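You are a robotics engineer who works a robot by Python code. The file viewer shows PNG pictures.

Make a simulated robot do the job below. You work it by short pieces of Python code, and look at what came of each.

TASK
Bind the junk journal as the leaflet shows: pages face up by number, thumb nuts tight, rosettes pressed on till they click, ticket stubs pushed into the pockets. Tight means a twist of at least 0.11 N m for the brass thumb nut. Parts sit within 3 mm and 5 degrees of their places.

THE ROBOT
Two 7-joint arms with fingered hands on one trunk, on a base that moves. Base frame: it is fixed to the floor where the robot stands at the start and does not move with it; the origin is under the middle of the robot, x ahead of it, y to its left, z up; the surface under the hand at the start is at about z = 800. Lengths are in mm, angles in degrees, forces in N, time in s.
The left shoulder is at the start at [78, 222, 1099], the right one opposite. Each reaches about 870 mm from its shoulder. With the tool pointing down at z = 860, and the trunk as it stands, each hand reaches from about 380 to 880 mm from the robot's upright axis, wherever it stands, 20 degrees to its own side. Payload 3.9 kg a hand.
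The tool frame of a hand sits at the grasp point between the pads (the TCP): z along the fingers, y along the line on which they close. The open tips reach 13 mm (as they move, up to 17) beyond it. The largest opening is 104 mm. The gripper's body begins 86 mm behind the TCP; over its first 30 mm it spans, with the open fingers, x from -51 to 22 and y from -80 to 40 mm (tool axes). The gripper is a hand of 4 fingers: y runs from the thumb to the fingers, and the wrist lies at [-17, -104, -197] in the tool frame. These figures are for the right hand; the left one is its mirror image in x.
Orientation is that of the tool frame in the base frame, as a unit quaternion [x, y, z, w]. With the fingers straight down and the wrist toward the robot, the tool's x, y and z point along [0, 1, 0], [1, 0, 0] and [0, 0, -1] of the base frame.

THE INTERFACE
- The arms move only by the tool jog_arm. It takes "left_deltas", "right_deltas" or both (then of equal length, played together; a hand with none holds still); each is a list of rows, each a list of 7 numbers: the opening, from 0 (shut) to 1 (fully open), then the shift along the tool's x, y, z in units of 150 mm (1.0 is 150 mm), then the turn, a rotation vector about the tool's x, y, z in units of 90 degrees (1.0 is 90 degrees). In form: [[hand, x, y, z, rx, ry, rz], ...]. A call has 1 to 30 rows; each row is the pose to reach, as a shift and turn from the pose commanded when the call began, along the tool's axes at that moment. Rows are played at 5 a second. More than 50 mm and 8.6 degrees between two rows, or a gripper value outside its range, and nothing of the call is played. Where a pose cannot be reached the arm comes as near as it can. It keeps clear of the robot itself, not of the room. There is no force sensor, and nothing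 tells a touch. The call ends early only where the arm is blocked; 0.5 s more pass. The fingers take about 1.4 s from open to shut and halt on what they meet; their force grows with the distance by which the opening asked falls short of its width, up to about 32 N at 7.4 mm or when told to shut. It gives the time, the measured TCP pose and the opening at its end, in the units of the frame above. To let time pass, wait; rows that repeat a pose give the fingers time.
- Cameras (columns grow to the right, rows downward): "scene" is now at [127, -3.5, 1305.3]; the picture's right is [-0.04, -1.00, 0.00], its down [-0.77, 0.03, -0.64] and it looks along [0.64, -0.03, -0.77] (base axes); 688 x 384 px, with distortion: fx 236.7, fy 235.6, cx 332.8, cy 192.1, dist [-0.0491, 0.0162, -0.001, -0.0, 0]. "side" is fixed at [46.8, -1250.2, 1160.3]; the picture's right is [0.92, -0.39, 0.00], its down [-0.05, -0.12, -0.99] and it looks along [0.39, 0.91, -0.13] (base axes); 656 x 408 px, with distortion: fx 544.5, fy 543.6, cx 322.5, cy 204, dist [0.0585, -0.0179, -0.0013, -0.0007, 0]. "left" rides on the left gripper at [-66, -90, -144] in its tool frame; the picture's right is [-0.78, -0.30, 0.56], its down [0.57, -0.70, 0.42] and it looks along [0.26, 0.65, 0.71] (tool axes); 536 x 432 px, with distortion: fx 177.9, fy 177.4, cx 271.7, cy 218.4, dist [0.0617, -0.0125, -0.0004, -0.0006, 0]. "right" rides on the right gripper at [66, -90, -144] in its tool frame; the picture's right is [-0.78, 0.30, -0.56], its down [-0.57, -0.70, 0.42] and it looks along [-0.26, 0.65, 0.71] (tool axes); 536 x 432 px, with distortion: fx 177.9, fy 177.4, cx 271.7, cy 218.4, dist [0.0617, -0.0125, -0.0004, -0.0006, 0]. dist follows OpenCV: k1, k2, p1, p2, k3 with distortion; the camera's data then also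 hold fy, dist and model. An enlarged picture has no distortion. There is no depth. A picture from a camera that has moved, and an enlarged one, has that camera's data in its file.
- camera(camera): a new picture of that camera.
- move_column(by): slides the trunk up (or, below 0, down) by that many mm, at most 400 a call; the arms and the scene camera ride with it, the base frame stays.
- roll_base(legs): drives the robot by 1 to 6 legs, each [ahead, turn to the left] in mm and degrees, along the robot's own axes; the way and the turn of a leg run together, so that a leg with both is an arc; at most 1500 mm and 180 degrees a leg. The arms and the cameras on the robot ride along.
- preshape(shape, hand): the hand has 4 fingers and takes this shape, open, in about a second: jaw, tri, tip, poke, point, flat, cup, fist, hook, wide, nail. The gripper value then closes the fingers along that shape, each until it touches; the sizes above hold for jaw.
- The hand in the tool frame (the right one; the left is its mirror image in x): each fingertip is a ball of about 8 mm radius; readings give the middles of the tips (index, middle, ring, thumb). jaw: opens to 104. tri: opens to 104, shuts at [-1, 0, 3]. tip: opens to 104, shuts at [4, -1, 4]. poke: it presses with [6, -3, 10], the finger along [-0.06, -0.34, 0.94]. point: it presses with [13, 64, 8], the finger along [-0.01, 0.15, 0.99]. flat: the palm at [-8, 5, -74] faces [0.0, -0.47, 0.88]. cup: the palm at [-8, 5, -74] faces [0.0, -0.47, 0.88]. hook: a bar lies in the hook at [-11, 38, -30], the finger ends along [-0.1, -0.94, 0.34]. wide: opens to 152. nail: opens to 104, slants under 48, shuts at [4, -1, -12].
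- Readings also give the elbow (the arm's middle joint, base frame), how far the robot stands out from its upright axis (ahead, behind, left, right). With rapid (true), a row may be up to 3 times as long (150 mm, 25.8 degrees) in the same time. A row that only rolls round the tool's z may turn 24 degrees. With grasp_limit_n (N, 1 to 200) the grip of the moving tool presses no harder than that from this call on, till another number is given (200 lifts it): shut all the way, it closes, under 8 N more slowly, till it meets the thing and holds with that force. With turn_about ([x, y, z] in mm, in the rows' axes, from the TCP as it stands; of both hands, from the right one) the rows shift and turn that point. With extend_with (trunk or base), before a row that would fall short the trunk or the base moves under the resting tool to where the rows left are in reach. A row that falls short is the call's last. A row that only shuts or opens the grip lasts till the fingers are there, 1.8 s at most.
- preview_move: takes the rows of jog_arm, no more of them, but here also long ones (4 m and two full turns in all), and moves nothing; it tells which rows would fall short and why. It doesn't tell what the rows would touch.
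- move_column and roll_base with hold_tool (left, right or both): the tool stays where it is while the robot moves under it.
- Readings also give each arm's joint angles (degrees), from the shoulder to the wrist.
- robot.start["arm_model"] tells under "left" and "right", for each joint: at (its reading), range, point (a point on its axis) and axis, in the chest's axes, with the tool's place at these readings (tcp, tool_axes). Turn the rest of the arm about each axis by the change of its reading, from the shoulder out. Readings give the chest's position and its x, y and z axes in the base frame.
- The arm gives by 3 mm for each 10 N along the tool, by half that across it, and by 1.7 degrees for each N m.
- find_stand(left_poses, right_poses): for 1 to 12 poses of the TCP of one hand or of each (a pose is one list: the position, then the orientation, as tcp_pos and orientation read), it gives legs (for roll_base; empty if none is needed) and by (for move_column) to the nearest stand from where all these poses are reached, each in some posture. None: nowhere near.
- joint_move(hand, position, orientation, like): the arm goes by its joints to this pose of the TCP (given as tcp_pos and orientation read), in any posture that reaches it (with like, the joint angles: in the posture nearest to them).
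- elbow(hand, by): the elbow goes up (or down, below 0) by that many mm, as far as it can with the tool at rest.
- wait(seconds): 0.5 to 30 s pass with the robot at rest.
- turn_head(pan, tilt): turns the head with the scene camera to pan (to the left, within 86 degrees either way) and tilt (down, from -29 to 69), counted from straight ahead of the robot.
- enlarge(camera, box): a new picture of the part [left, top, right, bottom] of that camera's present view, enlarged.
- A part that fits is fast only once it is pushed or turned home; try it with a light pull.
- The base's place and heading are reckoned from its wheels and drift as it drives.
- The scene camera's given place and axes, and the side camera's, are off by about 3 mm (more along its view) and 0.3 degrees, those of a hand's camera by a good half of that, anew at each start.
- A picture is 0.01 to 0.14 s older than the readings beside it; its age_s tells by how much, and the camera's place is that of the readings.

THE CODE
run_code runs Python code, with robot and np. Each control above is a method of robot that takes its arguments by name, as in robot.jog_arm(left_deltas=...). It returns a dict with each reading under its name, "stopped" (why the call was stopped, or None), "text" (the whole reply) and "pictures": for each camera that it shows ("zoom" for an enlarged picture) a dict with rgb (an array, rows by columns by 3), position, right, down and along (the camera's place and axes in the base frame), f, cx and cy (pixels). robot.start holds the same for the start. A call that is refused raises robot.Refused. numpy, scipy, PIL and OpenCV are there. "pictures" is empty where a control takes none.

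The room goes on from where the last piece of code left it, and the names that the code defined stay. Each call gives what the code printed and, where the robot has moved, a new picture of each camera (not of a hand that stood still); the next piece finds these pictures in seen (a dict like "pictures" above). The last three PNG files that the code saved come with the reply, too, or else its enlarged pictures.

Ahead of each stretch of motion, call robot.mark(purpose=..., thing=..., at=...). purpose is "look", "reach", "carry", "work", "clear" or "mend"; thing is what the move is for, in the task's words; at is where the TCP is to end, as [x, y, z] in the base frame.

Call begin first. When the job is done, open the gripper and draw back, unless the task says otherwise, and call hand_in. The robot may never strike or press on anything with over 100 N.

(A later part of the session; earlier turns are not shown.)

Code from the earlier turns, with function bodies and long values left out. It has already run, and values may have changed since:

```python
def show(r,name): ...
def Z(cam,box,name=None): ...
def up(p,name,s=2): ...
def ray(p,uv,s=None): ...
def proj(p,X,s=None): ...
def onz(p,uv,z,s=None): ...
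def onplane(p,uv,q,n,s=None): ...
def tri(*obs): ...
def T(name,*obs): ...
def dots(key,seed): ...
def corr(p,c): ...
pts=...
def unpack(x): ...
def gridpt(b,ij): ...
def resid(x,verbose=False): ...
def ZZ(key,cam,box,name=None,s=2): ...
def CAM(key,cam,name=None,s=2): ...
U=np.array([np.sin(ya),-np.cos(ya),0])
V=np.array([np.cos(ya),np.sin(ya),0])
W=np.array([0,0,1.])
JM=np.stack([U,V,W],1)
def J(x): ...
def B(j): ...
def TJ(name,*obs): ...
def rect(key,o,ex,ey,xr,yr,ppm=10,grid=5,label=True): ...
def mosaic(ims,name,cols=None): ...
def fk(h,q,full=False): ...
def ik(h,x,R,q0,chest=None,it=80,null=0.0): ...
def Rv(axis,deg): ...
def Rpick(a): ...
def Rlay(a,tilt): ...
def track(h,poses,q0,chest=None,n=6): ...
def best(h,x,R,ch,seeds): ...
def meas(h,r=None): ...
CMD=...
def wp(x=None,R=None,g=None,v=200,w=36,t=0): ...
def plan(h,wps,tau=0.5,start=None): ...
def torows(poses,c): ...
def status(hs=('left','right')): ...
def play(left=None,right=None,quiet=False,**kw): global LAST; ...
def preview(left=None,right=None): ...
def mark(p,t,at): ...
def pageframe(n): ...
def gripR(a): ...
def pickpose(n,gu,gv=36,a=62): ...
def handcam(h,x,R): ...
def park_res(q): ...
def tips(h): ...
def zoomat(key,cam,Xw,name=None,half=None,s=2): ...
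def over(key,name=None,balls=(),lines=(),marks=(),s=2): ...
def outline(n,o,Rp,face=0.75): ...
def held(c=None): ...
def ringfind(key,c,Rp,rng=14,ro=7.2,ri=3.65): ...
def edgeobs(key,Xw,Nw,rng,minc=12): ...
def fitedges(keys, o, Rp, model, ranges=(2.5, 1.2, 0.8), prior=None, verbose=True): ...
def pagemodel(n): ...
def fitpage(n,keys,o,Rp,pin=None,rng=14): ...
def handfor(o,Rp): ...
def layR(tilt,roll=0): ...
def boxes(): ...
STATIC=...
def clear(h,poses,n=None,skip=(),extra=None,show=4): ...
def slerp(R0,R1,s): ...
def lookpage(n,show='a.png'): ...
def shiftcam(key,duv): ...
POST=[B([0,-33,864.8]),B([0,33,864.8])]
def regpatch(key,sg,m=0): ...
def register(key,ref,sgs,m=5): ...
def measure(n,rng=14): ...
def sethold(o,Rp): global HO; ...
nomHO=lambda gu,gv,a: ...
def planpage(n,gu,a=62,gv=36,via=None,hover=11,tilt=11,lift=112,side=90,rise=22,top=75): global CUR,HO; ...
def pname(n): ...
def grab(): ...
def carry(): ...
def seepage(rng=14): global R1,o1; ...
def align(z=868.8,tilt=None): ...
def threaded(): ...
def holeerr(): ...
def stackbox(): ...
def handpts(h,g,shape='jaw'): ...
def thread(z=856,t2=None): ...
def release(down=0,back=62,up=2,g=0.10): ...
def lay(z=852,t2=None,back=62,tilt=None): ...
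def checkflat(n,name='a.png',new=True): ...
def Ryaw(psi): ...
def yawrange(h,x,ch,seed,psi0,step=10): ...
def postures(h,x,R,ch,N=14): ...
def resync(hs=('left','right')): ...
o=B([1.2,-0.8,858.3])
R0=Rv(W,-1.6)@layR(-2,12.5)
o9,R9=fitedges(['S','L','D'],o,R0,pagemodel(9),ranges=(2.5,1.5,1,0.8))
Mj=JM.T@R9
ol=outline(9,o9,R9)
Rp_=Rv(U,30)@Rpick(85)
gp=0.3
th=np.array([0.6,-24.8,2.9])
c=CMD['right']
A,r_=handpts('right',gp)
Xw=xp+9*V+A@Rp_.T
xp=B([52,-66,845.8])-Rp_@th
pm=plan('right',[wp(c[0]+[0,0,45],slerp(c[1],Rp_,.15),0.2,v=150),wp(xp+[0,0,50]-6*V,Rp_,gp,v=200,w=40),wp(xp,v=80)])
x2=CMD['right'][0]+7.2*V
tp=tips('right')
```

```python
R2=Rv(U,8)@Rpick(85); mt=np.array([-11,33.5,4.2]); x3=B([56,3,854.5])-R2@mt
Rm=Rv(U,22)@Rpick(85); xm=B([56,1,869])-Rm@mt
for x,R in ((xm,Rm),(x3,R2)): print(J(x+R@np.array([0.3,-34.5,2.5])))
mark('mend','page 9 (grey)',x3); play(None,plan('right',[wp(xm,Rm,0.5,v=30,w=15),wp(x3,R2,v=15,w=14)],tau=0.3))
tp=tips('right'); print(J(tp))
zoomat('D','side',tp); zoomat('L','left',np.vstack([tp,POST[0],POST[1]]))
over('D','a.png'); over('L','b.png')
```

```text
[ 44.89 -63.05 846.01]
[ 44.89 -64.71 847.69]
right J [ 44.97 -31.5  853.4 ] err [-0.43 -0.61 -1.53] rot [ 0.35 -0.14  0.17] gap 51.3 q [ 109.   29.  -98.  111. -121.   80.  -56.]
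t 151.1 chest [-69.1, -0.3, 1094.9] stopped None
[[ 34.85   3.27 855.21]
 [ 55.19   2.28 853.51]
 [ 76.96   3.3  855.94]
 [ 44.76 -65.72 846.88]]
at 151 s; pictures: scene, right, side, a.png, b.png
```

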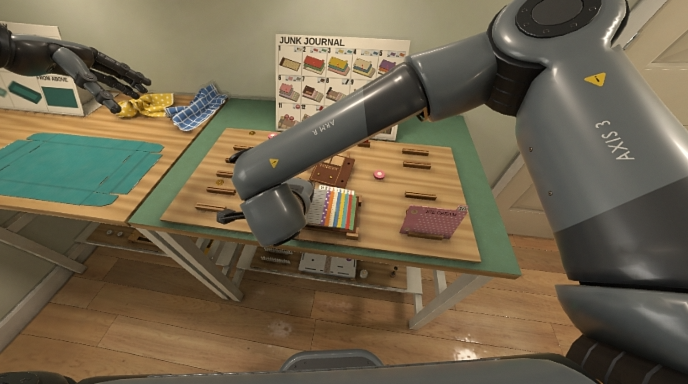

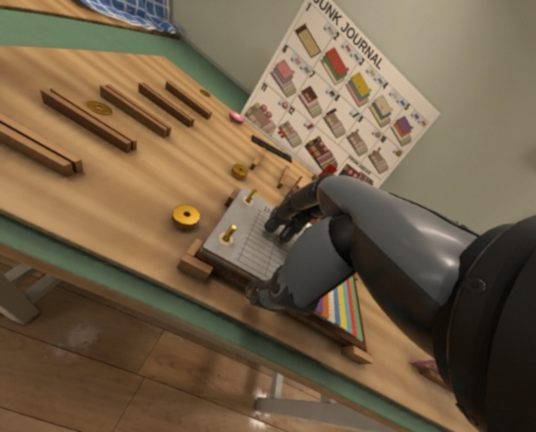

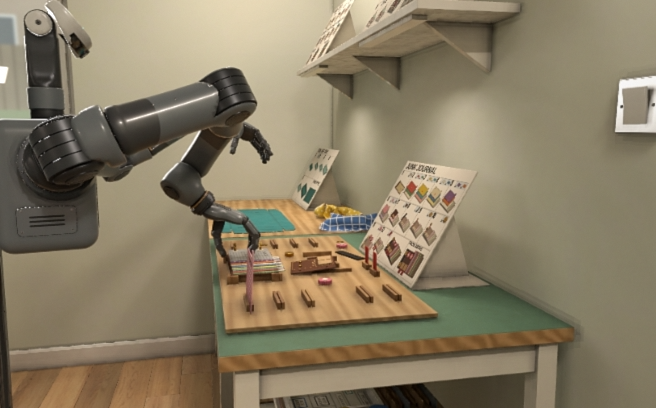

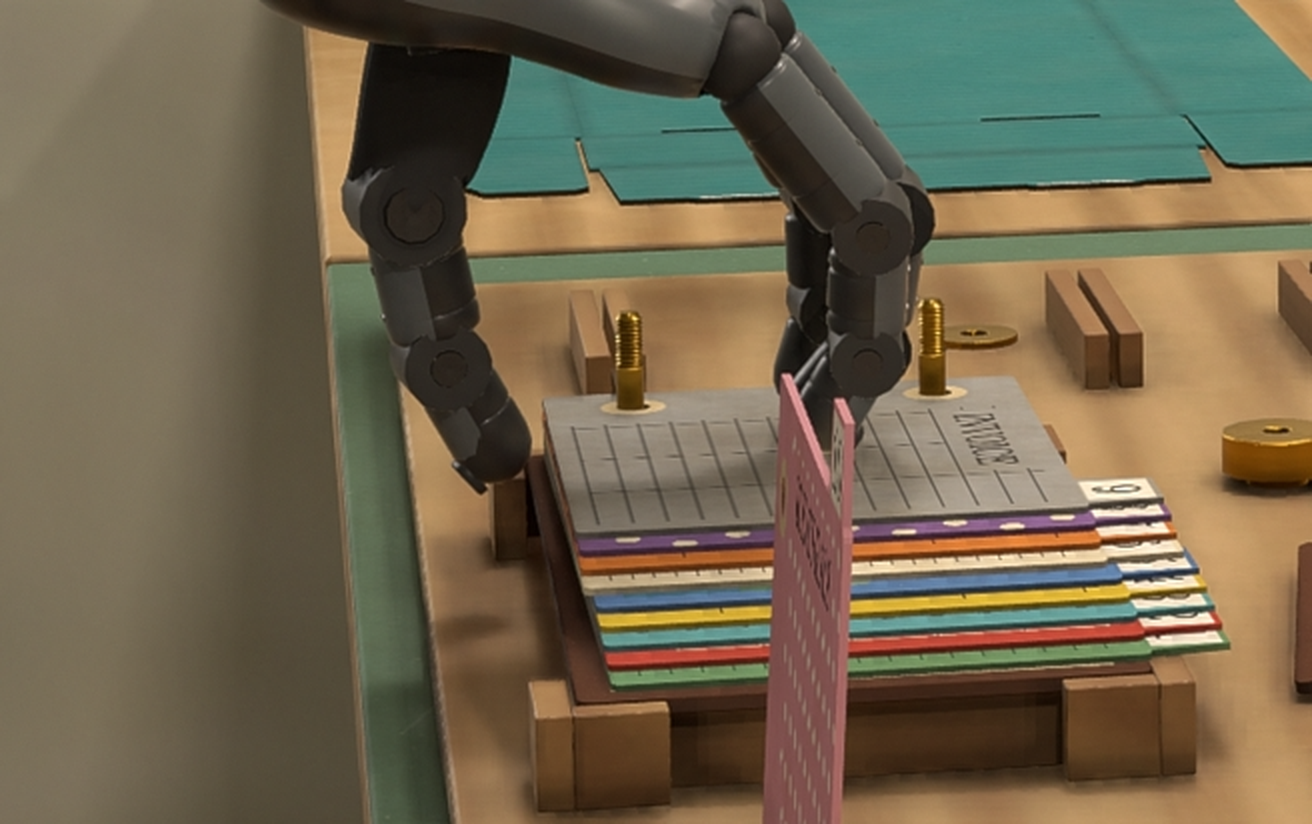

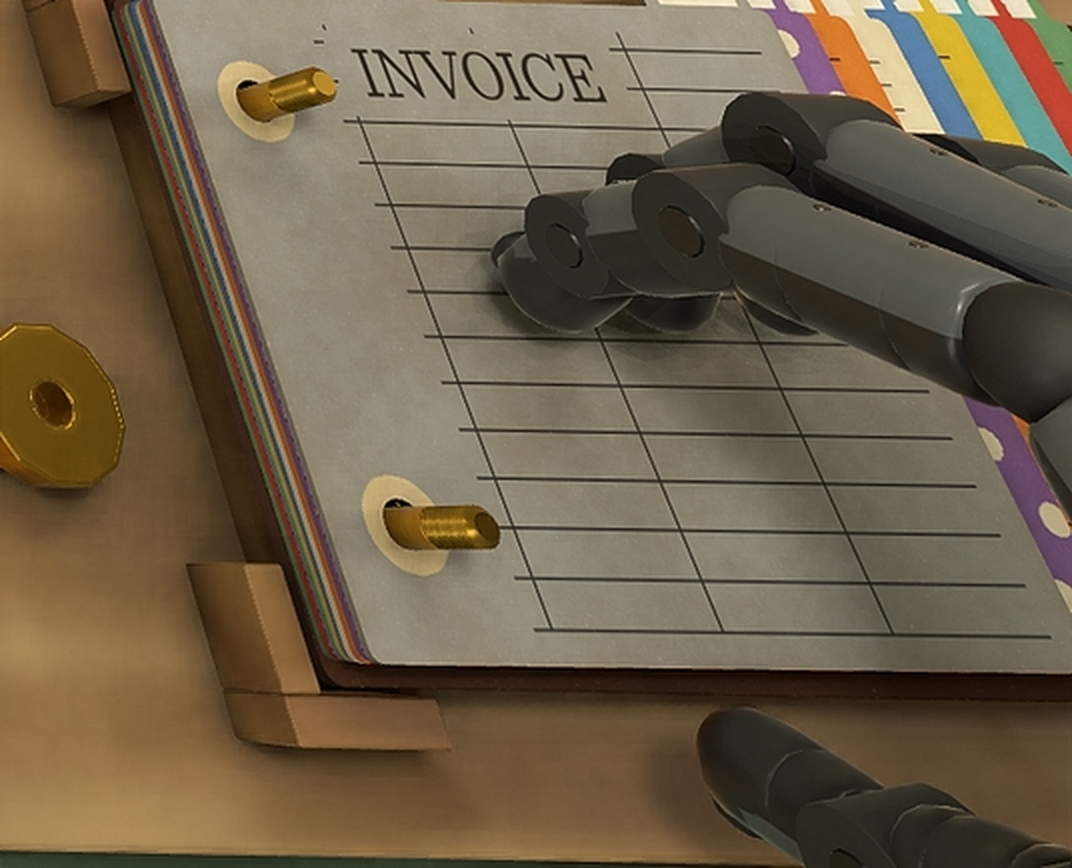

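```python
stackbox()
via=lambda pre,Rg:[wp(CMD['right'][0]+[0,0,50],None,0.45,v=120),wp(pre+[0,0,25]-40*U,Rg,0.3,v=220,w=40)]
ok=planpage(10,70,hover=12,tilt=17,side=70,top=45,lift=50,rise=10,via=via)
m1=clear('right',CUR['p1'][2:],skip=('p10','tab10')); m=clear('right',CUR['p2'][2:-3],10,skip=('p10','tab10','plate','table'))
idx=np.unique(np.linspace(0,len(CUR['p1']+CUR['p2'])-1,30).round().astype(int))
r=robot.preview_move(right_deltas=torows([(CUR['p1']+CUR['p2'])[i] for i in idx],CMD['right']))
if min(m,m1)>11 and 'every row' in r['text']: CUR['ok']=True; grab(); carry()
```

```text
clear: [(('hand', 'st_9'), 5, 0, 10), (('hand', 'st_8'), 6, 0, 10), (('hand', 'st_7'), 8, 0, 15), (('hand', 'st_6'), 9, 0, 15)]
 clear: [(('hand', 'st_t9'), 15, 15, 7), (('hand', 'st_9'), 16, 15, 7), (('hand', 'st_t8'), 16, 15, 7), (('hand', 'st_8'), 17, 15, 7)]
19 18 every row is in reach
 clear: [(('hand', 'st_9'), 32, 0, 15), (('hand', 'st_8'), 33, 0, 15), (('hand', 'st_7'), 35, 0, 15), (('hand', 'st_6'), 36, 0, 15)]
 clear: [(('page', 'posts'), 34, 12, 14), (('hand', 'st_t9'), 40, 12, 7), (('hand', 'st_t8'), 41, 12, 7), (('hand', 'st_9'), 41, 12, 7)]
right J [382.94 -23.94 898.2 ] err [-0.26 -1.6  -1.92] rot [-0.13 -0.14  0.46] gap 0.0 q [ 103.  135. -123.  138.  -88.   33. -144.]
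t 156.4 chest [-69.6, 0.1, 1096.9] stopped None
[[7.2, 5.6, 3.6], [-10.4, 6.1, 2.7], [-30.0, 6.0, 1.6], [0.0, -6.7, 3.3]]
right J [ 64.72  34.67 896.1 ] err [-1.56 -1.14 -1.17] rot [0.3  0.02 0.2 ] gap 0.0 q [  92.   32. -108.   55.  -28.   89. -110.]
t 160.3 chest [-69.4, -0.0, 1096.5] stopped None
 reg S [[-0.58, 0.01, 0.87]]
 reg L [[0.87, -0.54, 0.75], [0.65, -0.69, 0.49]]
   S 3.0   S 2.8   L 3.5   L 3.5 fit [('S', 95, 0.11), ('L', 85, 0.16)]
 holes [[2.2, -33.46, 872.16], [1.71, 32.94, 872.39]] tilt 20.7 roll 0.2 yaw 0.43
at 160 s; pictures: scene, right, side, g.png, a.png
```

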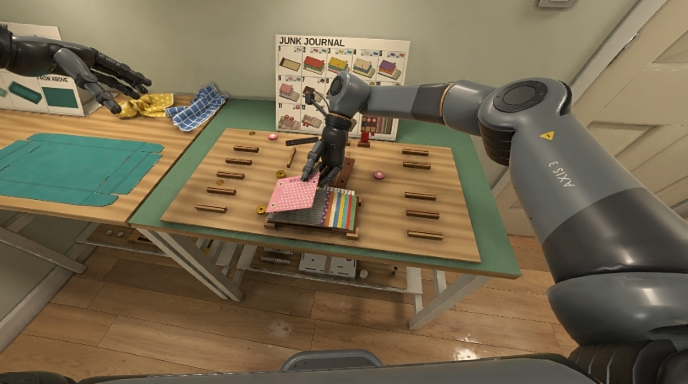

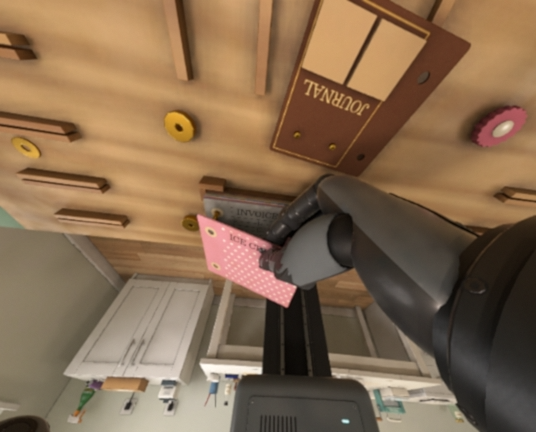

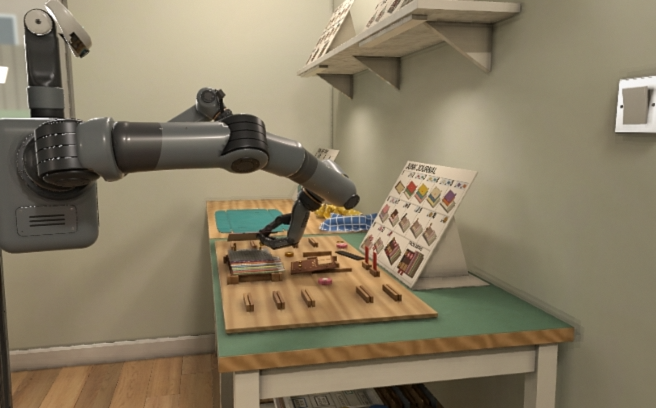

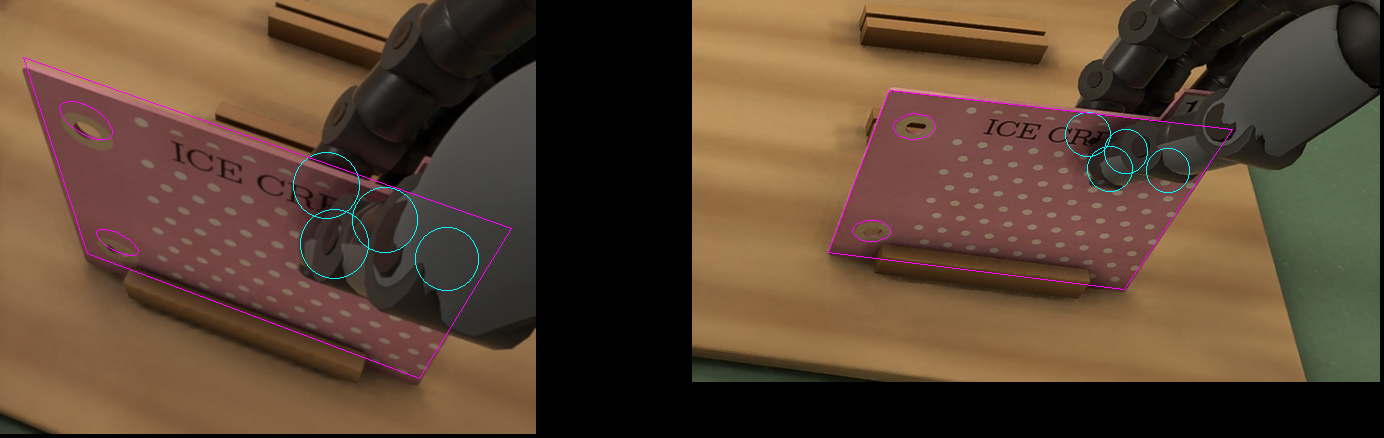

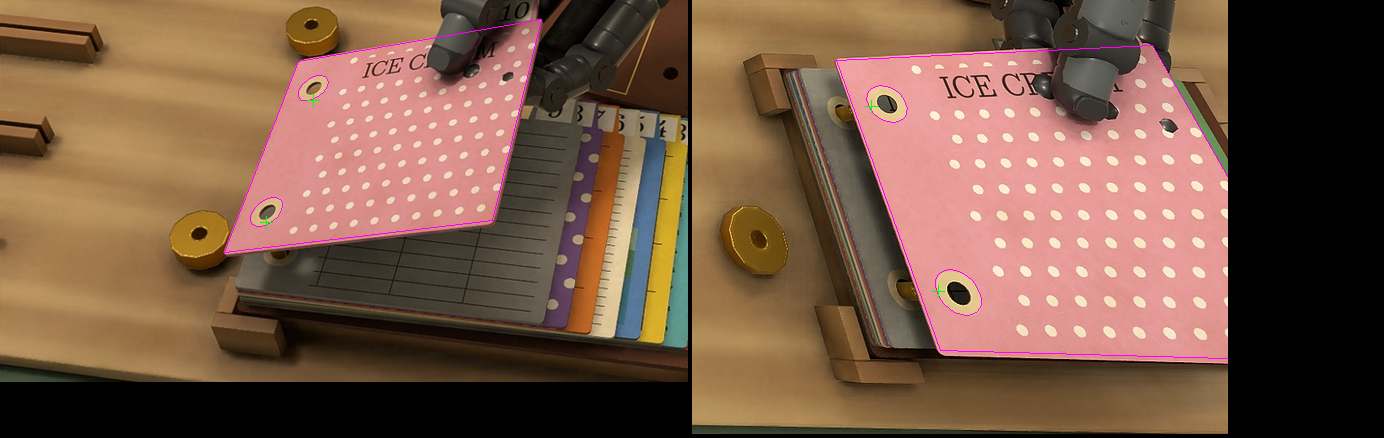

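```python
def release(down=0,back=62,up=0,g=0.10):
    n=CUR['n']; c=CMD['right']; x3=c[0]+[0,0,1.5]; x4=x3+back*U+[0,0,up]
    p2=plan('right',[wp(x3,g=g,t=0.4),wp(x4,v=60)],tau=0.3)
    assert clear('right',p2,skip=('posts',),show=2)>-1
    mark('clear',pname(n),x4); play(None,p2); checkflat(n)
lay(856.5,t2=20.5,tilt=17,back=62)
```

```text
dev [ 2.34 -2.55  8.25] [-0.57  0.39 -0.65]
right J [ 66.09  36.56 887.6 ] err [ 0.03  0.88 -1.87] rot [ 0.03 -0.09  0.15] gap 0.0 q [  90.   34. -106.   56.  -28.   86. -112.]
t 161.4 chest [-69.4, -0.0, 1096.5] stopped None
 reg S [[-0.54, -0.06, 0.85]]
 reg L [[0.71, -0.75, 0.7], [0.51, -0.78, 0.49]]
   S 3.0   S 3.0   L 3.4   L 3.3 fit [('S', 87, 0.1), ('L', 82, 0.15)]
 holes [[0.48, -32.96, 868.5], [0.51, 33.44, 868.08]] tilt 17.5 roll -0.4 yaw -0.02
 clear: [(('hand', 'st_t9'), -1, 6, 7), (('hand', 'st_9'), 1, 6, 7)]
Traceback (most recent call last):
  File "code64", line 7, in <module>
    lay(856.5,t2=20.5,tilt=17,back=62)
    ~~~^^^^^^^^^^^^^^^^^^^^^^^^^^^^^^^
  File "code45", line 27, in lay
    thread(z,t2)
    ~~~~~~^^^^^^
  File "code45", line 13, in thread
    p=plan('right',[wp(x1,Rh,v=15,t=0.3),wp(xm,v=20),wp(x2,R2,v=20,w=8)],tau=0.2); assert clear('right',p,skip=('posts',),show=2)>-1
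                                                                                          ^^^^^^^^^^^^^^^^^^^^^^^^^^^^^^^^^^^^^^^^^^
AssertionError
at 161 s; pictures: scene, right, side, a.png
```

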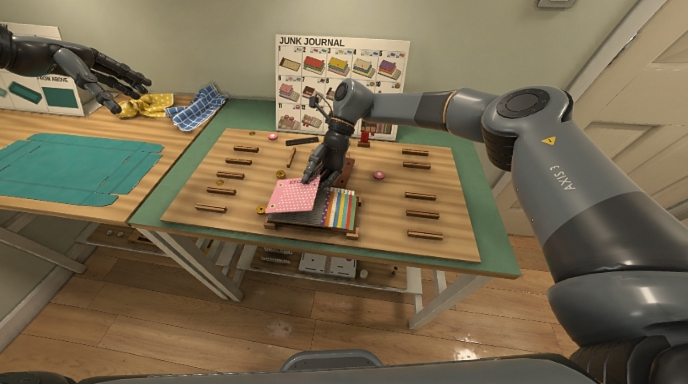

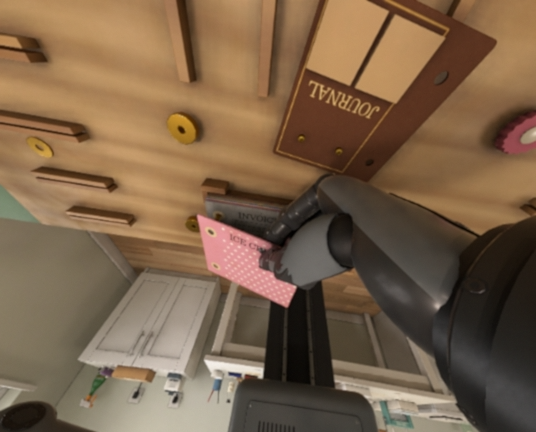

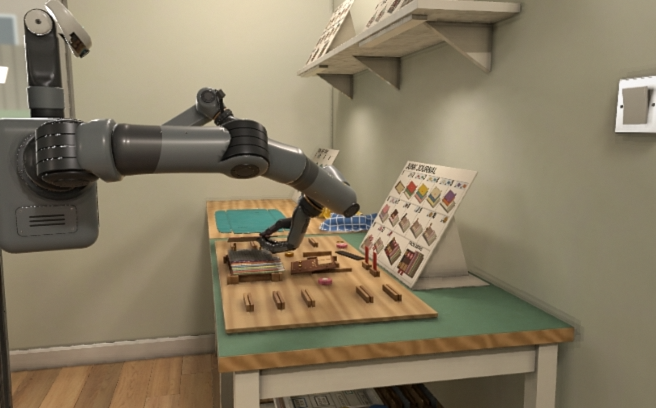

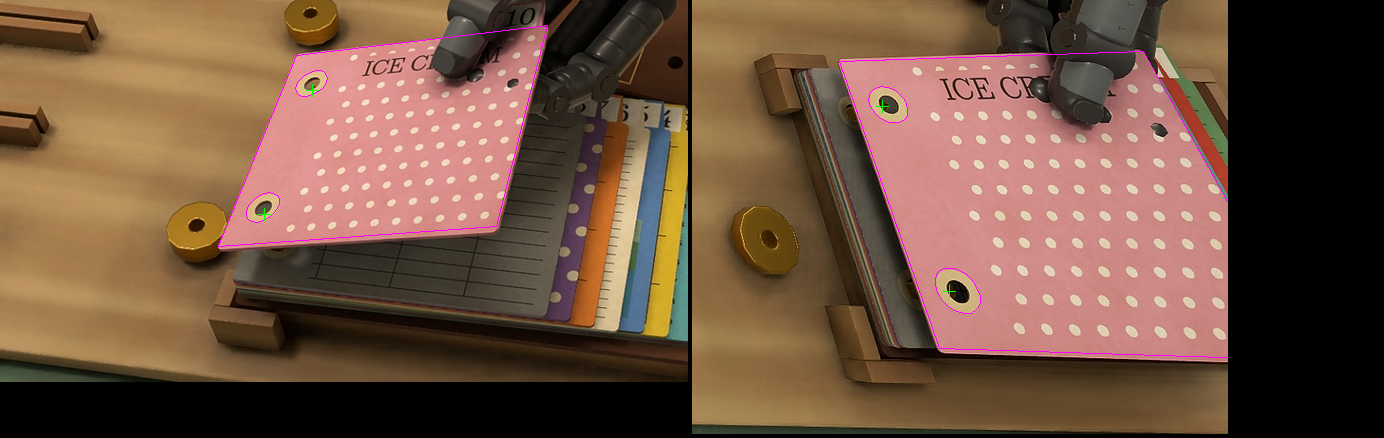

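```python
thread(857.5,22)
if threaded(): release(back=62)
```

```text
clear: [(('hand', 'st_t9'), 0, 3, 7), (('hand', 'st_9'), 1, 3, 7)]
right J [ 64.71  35.28 884.1 ] err [ 1.05 -0.06  0.07] rot [-0.17 -0.16  0.26] gap 0.0 q [  91.   31. -108.   53.  -29.   88. -110.]
t 163.4 chest [-69.5, 0.1, 1096.5] stopped None
 reg S [[-0.44, -0.09, 0.81]]
 reg L [[1.12, -0.76, 0.76], [0.9, -0.73, 0.5]]
   S 0.9   S 0.8   L 1.4   L 1.5 fit [('S', 82, 0.11), ('L', 80, 0.14)]
 holes [[0.27, -32.6, 858.26], [0.4, 33.8, 858.12]] tilt 21.2 roll -0.1 yaw -0.11
 clear: [(('hand', 'st_t9'), 1, 3, 7), (('hand', 'st_t8'), 2, 3, 7)]
right J [126.3   36.34 883.1 ] err [ 0.65  1.   -2.43] rot [-0.17 -0.16  0.26] gap 10.8 q [  91.   42. -109.   63.  -31.   87. -112.]
t 166.3 chest [-69.5, 0.1, 1097.4] stopped None
 reg S [[-0.57, 0.06, 0.85]]
 reg L [[0.76, -0.57, 0.8], [0.52, -0.64, 0.47]]
 fit [('S', 85, 0.14), ('L', 82, 0.11)]
 lies: holes [[1.15, -32.68, 844.43], [0.73, 33.72, 844.08]] tilt 0.2 roll -0.3
at 166 s; pictures: scene, right, side, a.png
```

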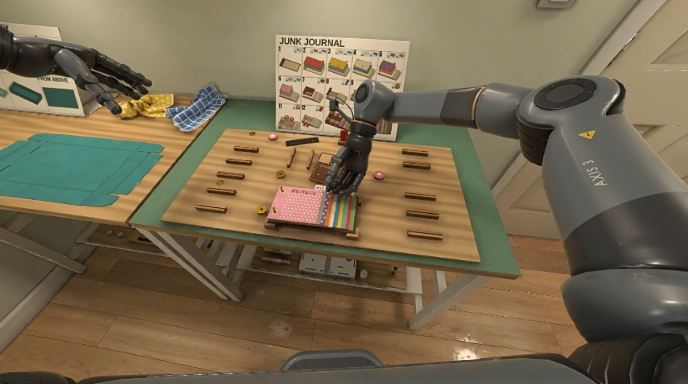

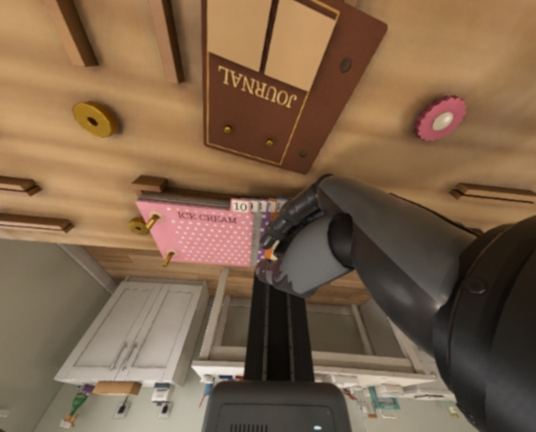

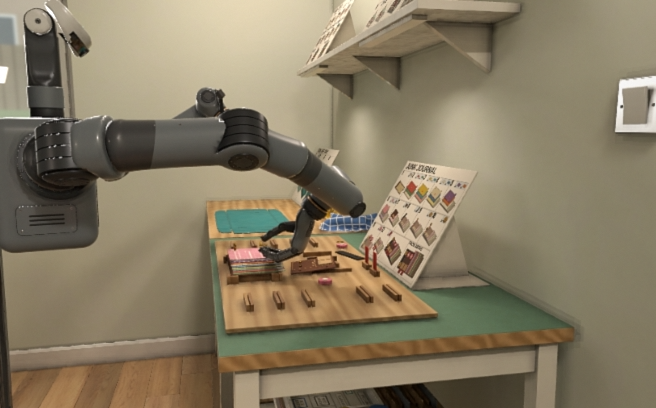

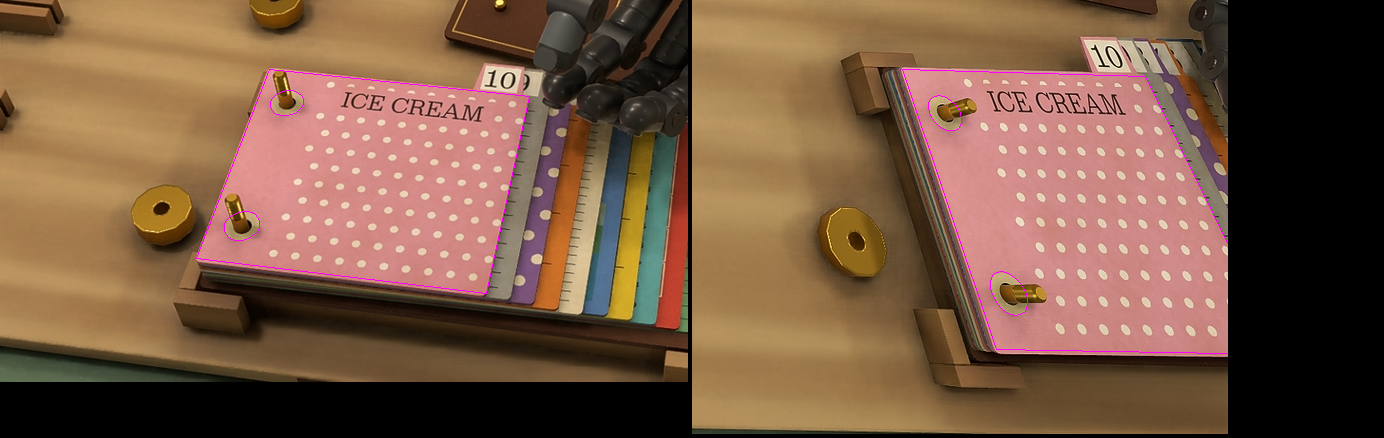

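```python
stackbox()
f1=TJ('frame TL',('s2',(743,668)),('l2',(871,571)),('r1',(407,719)))
f2=TJ('frame TR',('s2',(499,602)),('l2',(546,659)),('r1',(281,567)))
f3=TJ('frame BR',('s2',(621,324)),('l2',(428,394)),('r1',(547,437)))
h1=TJ('h1',*pts['ch1']); h2=TJ('h2',*pts['ch2'])
for nm,ob in [('pk A',[('s2',(581,415)),('l2',(473,475)),('r1',(463,479))]),('pk B',[('s2',(691,441)),('l2',(598,428)),('r1',(515,541))]),('pk C',[('s2',(702,445)),('l2',(611,425)),('r1',(519,548))]),('pk D',[('s2',(809,473)),('l2',(756,378)),('r1',(569,610))]),('pk E',[('s2',(844,381)),('l2',(700,291)),('r1',(642,566))])]: TJ(nm,*ob)
Q=np.array([f1,f2,f3,h1,h2]); c0=Q.mean(0); nn=np.linalg.svd(Q-c0)[2][2]; nn*=np.sign(nn[2]); print(nn,(Q-c0)@nn)
vv=(h2-h1); print(np.linalg.norm(vv)); vv-=nn*(vv@nn); vv/=np.linalg.norm(vv); RC=JM@np.stack([np.cross(vv,nn),vv,nn],1); oC=B((h1+h2)/2); print(JM.T@RC,J(oC))
cc=oC+RC@[40,0,0]
zoomat('CR','right',[oC+RC@[a,b,0] for a in (-14,96) for b in (-55,55)],'c.png')
zoomat('CL','left',[oC+RC@[a,b,0] for a in (-14,96) for b in (-55,55)])
mosaic([rect(k,oC,RC[:,0],RC[:,1],(-20,102),(-60,60),5.5,10) for k in ('s2','CR','l2','CL')],'a.png',2)
zoomat('CD','side',[oC+RC@[a,b,0] for a in (-14,96) for b in (-55,55)],'b.png')
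```

```text
frame TL J [125.91  98.52 817.44] B [491.35 -25.57 817.44] [0.3  0.41 0.13]
frame TR J [ 55.45 110.44 819.02] B [516.27  41.41 819.02] [0.18 0.31 0.43]
frame BR J [ 73.4  210.21 833.11] B [610.91   5.09 833.11] [0.35 0.06 0.41]
h1 J [156.79 177.39 828.64] B [563.04 -70.68 828.64] [0.09 0.07 0.04 0.09]
h2 J [145.36 113.03 819.49] B [501.96 -47.39 819.49] [0.04 0.1  0.08]
pk A J [ 68.16 172.95 831.57] B [575.28  17.22 831.57] [0.45 0.31 0.59]
pk B J [100.8  168.29 830.85] B [564.59 -13.97 830.85] [0.23 0.53 0.35]
pk C J [103.96 167.52 830.35] B [563.24 -16.94 830.35] [0.33 0.57 0.46]
pk D J [136.17 161.09 830.33] B [550.89 -47.36 830.33] [0.07 0.4  0.43]
pk E J [142.4  194.78 834.46] B [582.82 -59.8  834.46] [0.15 0.29 0.4 ]
[-0.   -0.14  0.99] [ 0.    0.01 -0.01  0.02 -0.02]
66.008431409141
[[-0.98 -0.17 -0.  ]
 [ 0.17 -0.98 -0.14]
 [ 0.02 -0.14  0.99]] [151.08 145.21 824.07]
at 166 s; pictures: c.png, a.png, b.png
```

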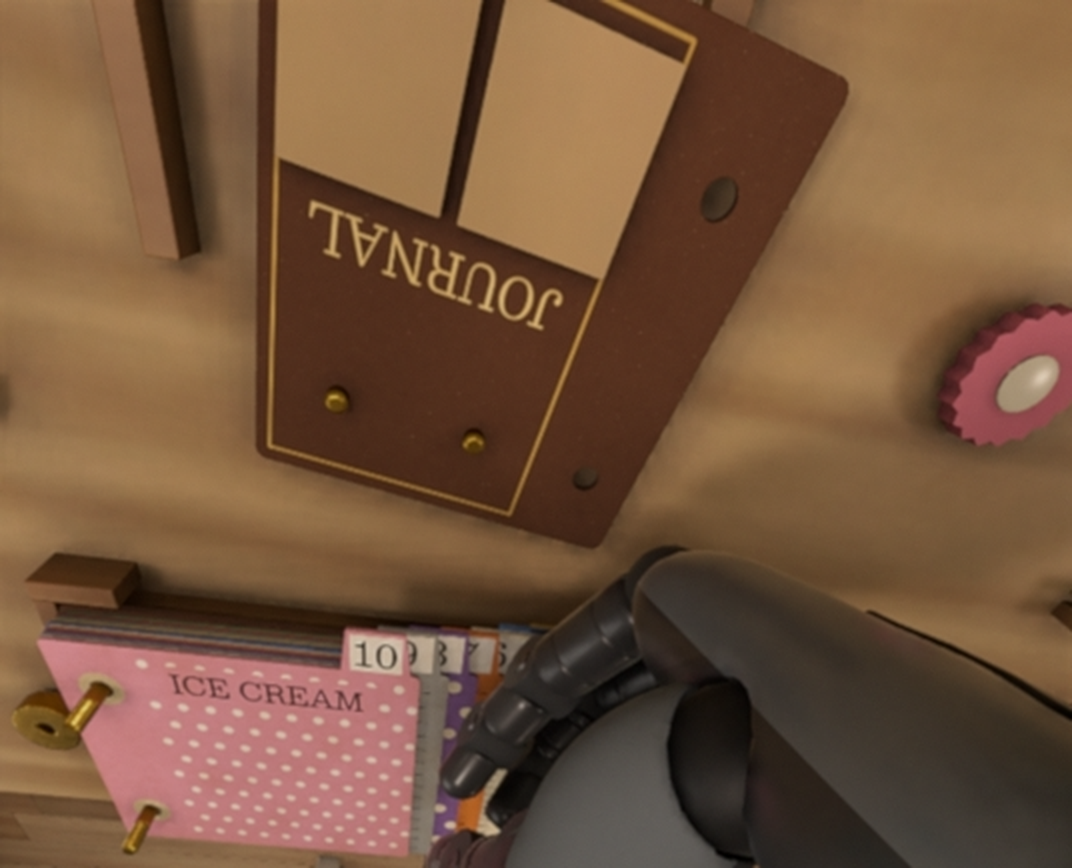

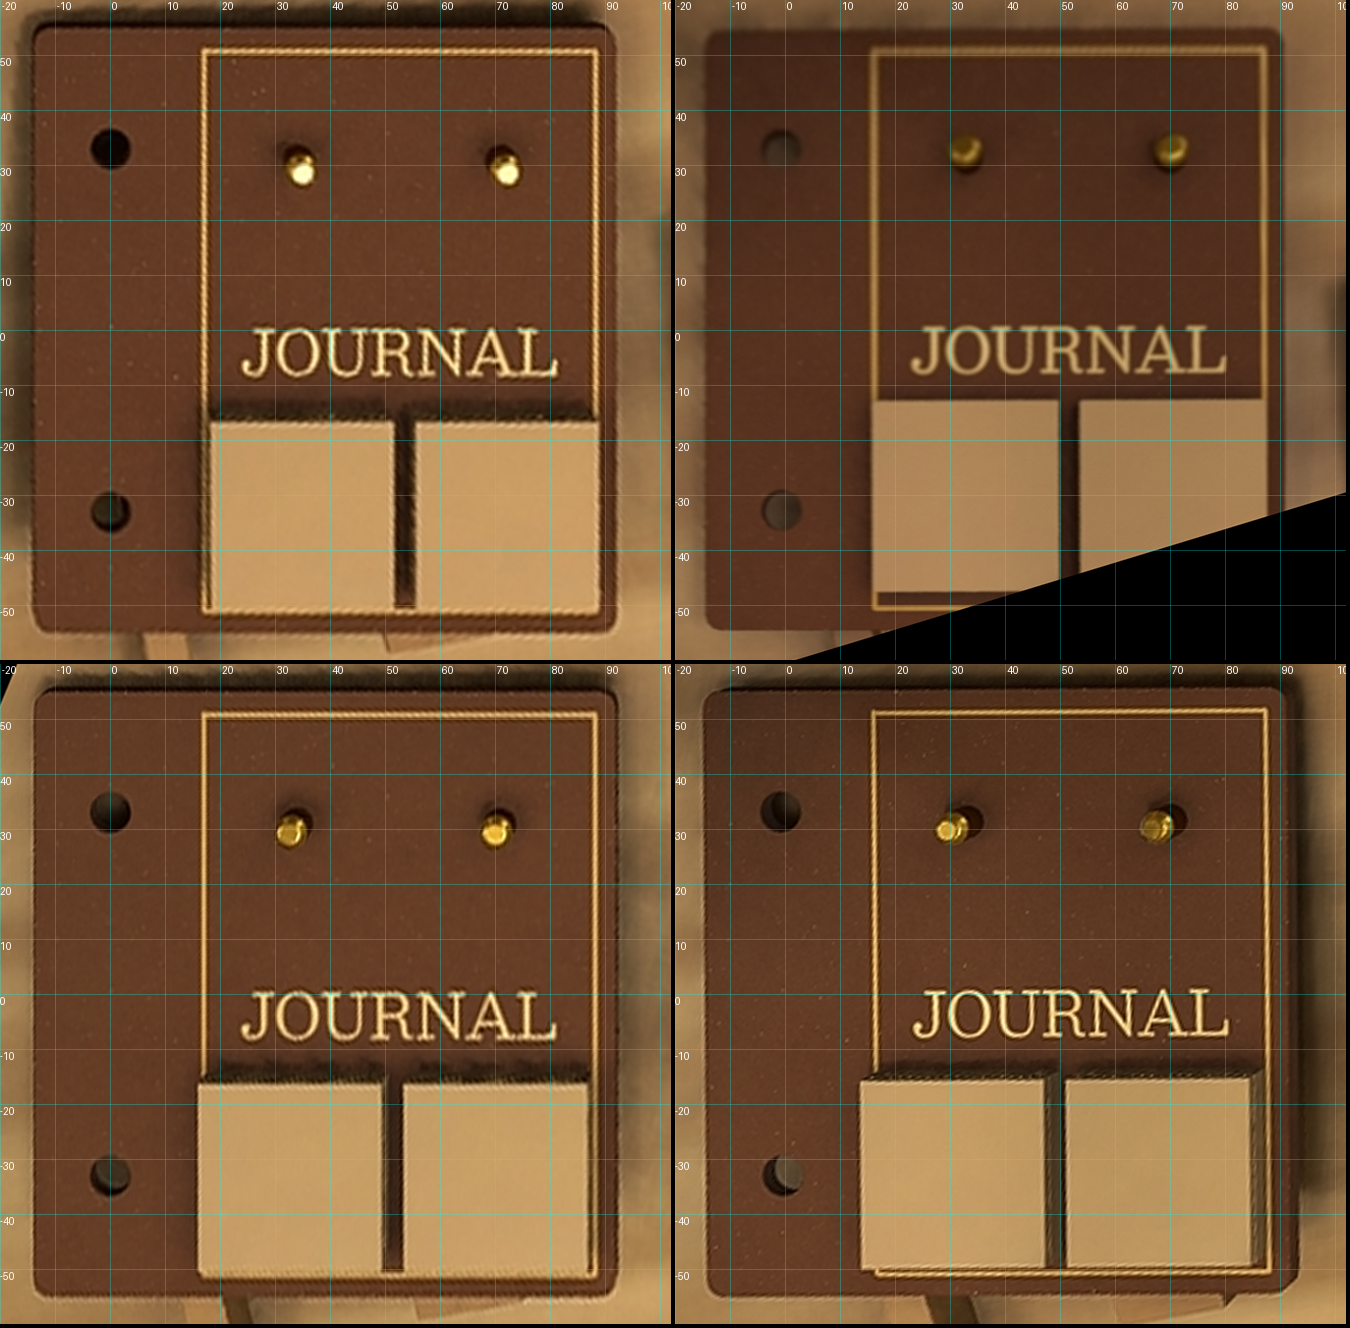

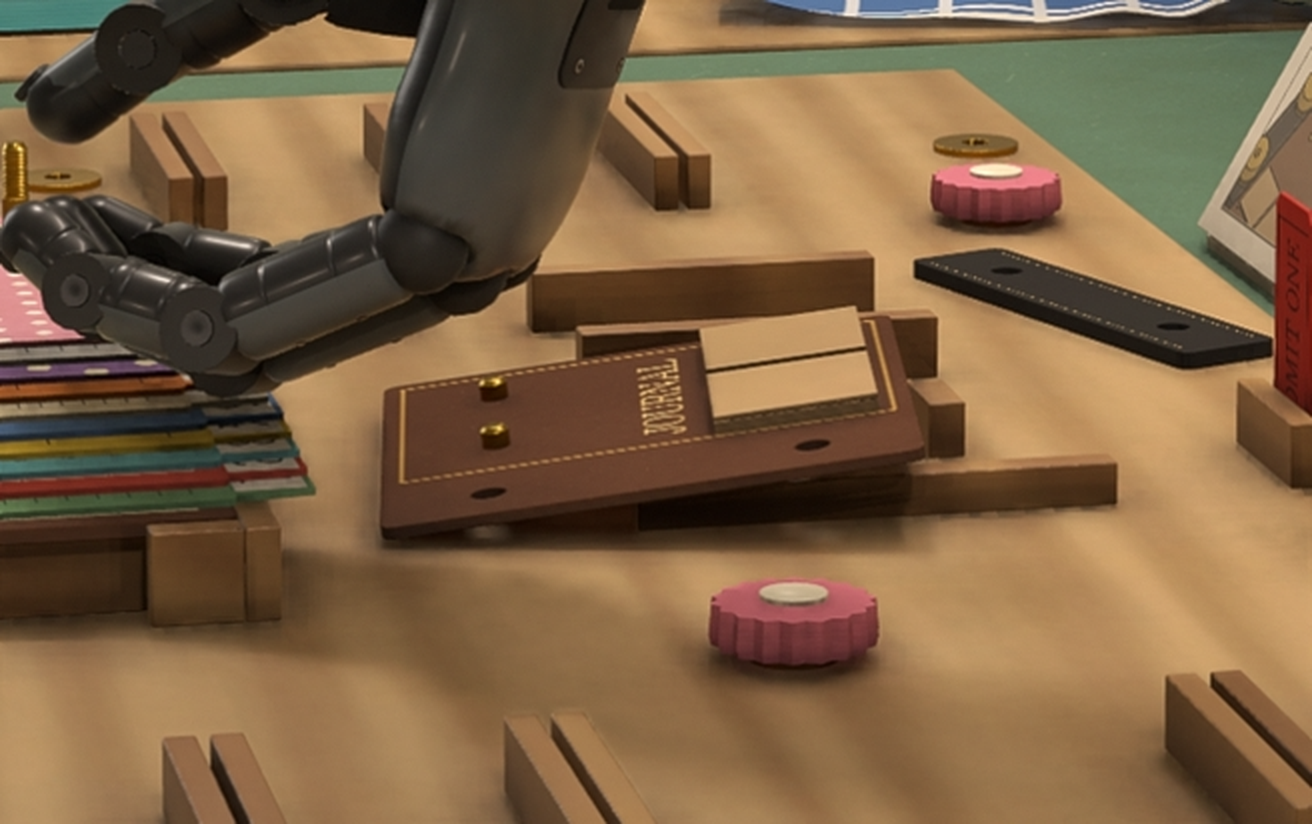

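```python
CAM('fS','scene','a.png'); CAM('fL','left','b.png'); CAM('fD','side','c.png')
```

```text
at 166 s; pictures: a.png, b.png, c.png
```

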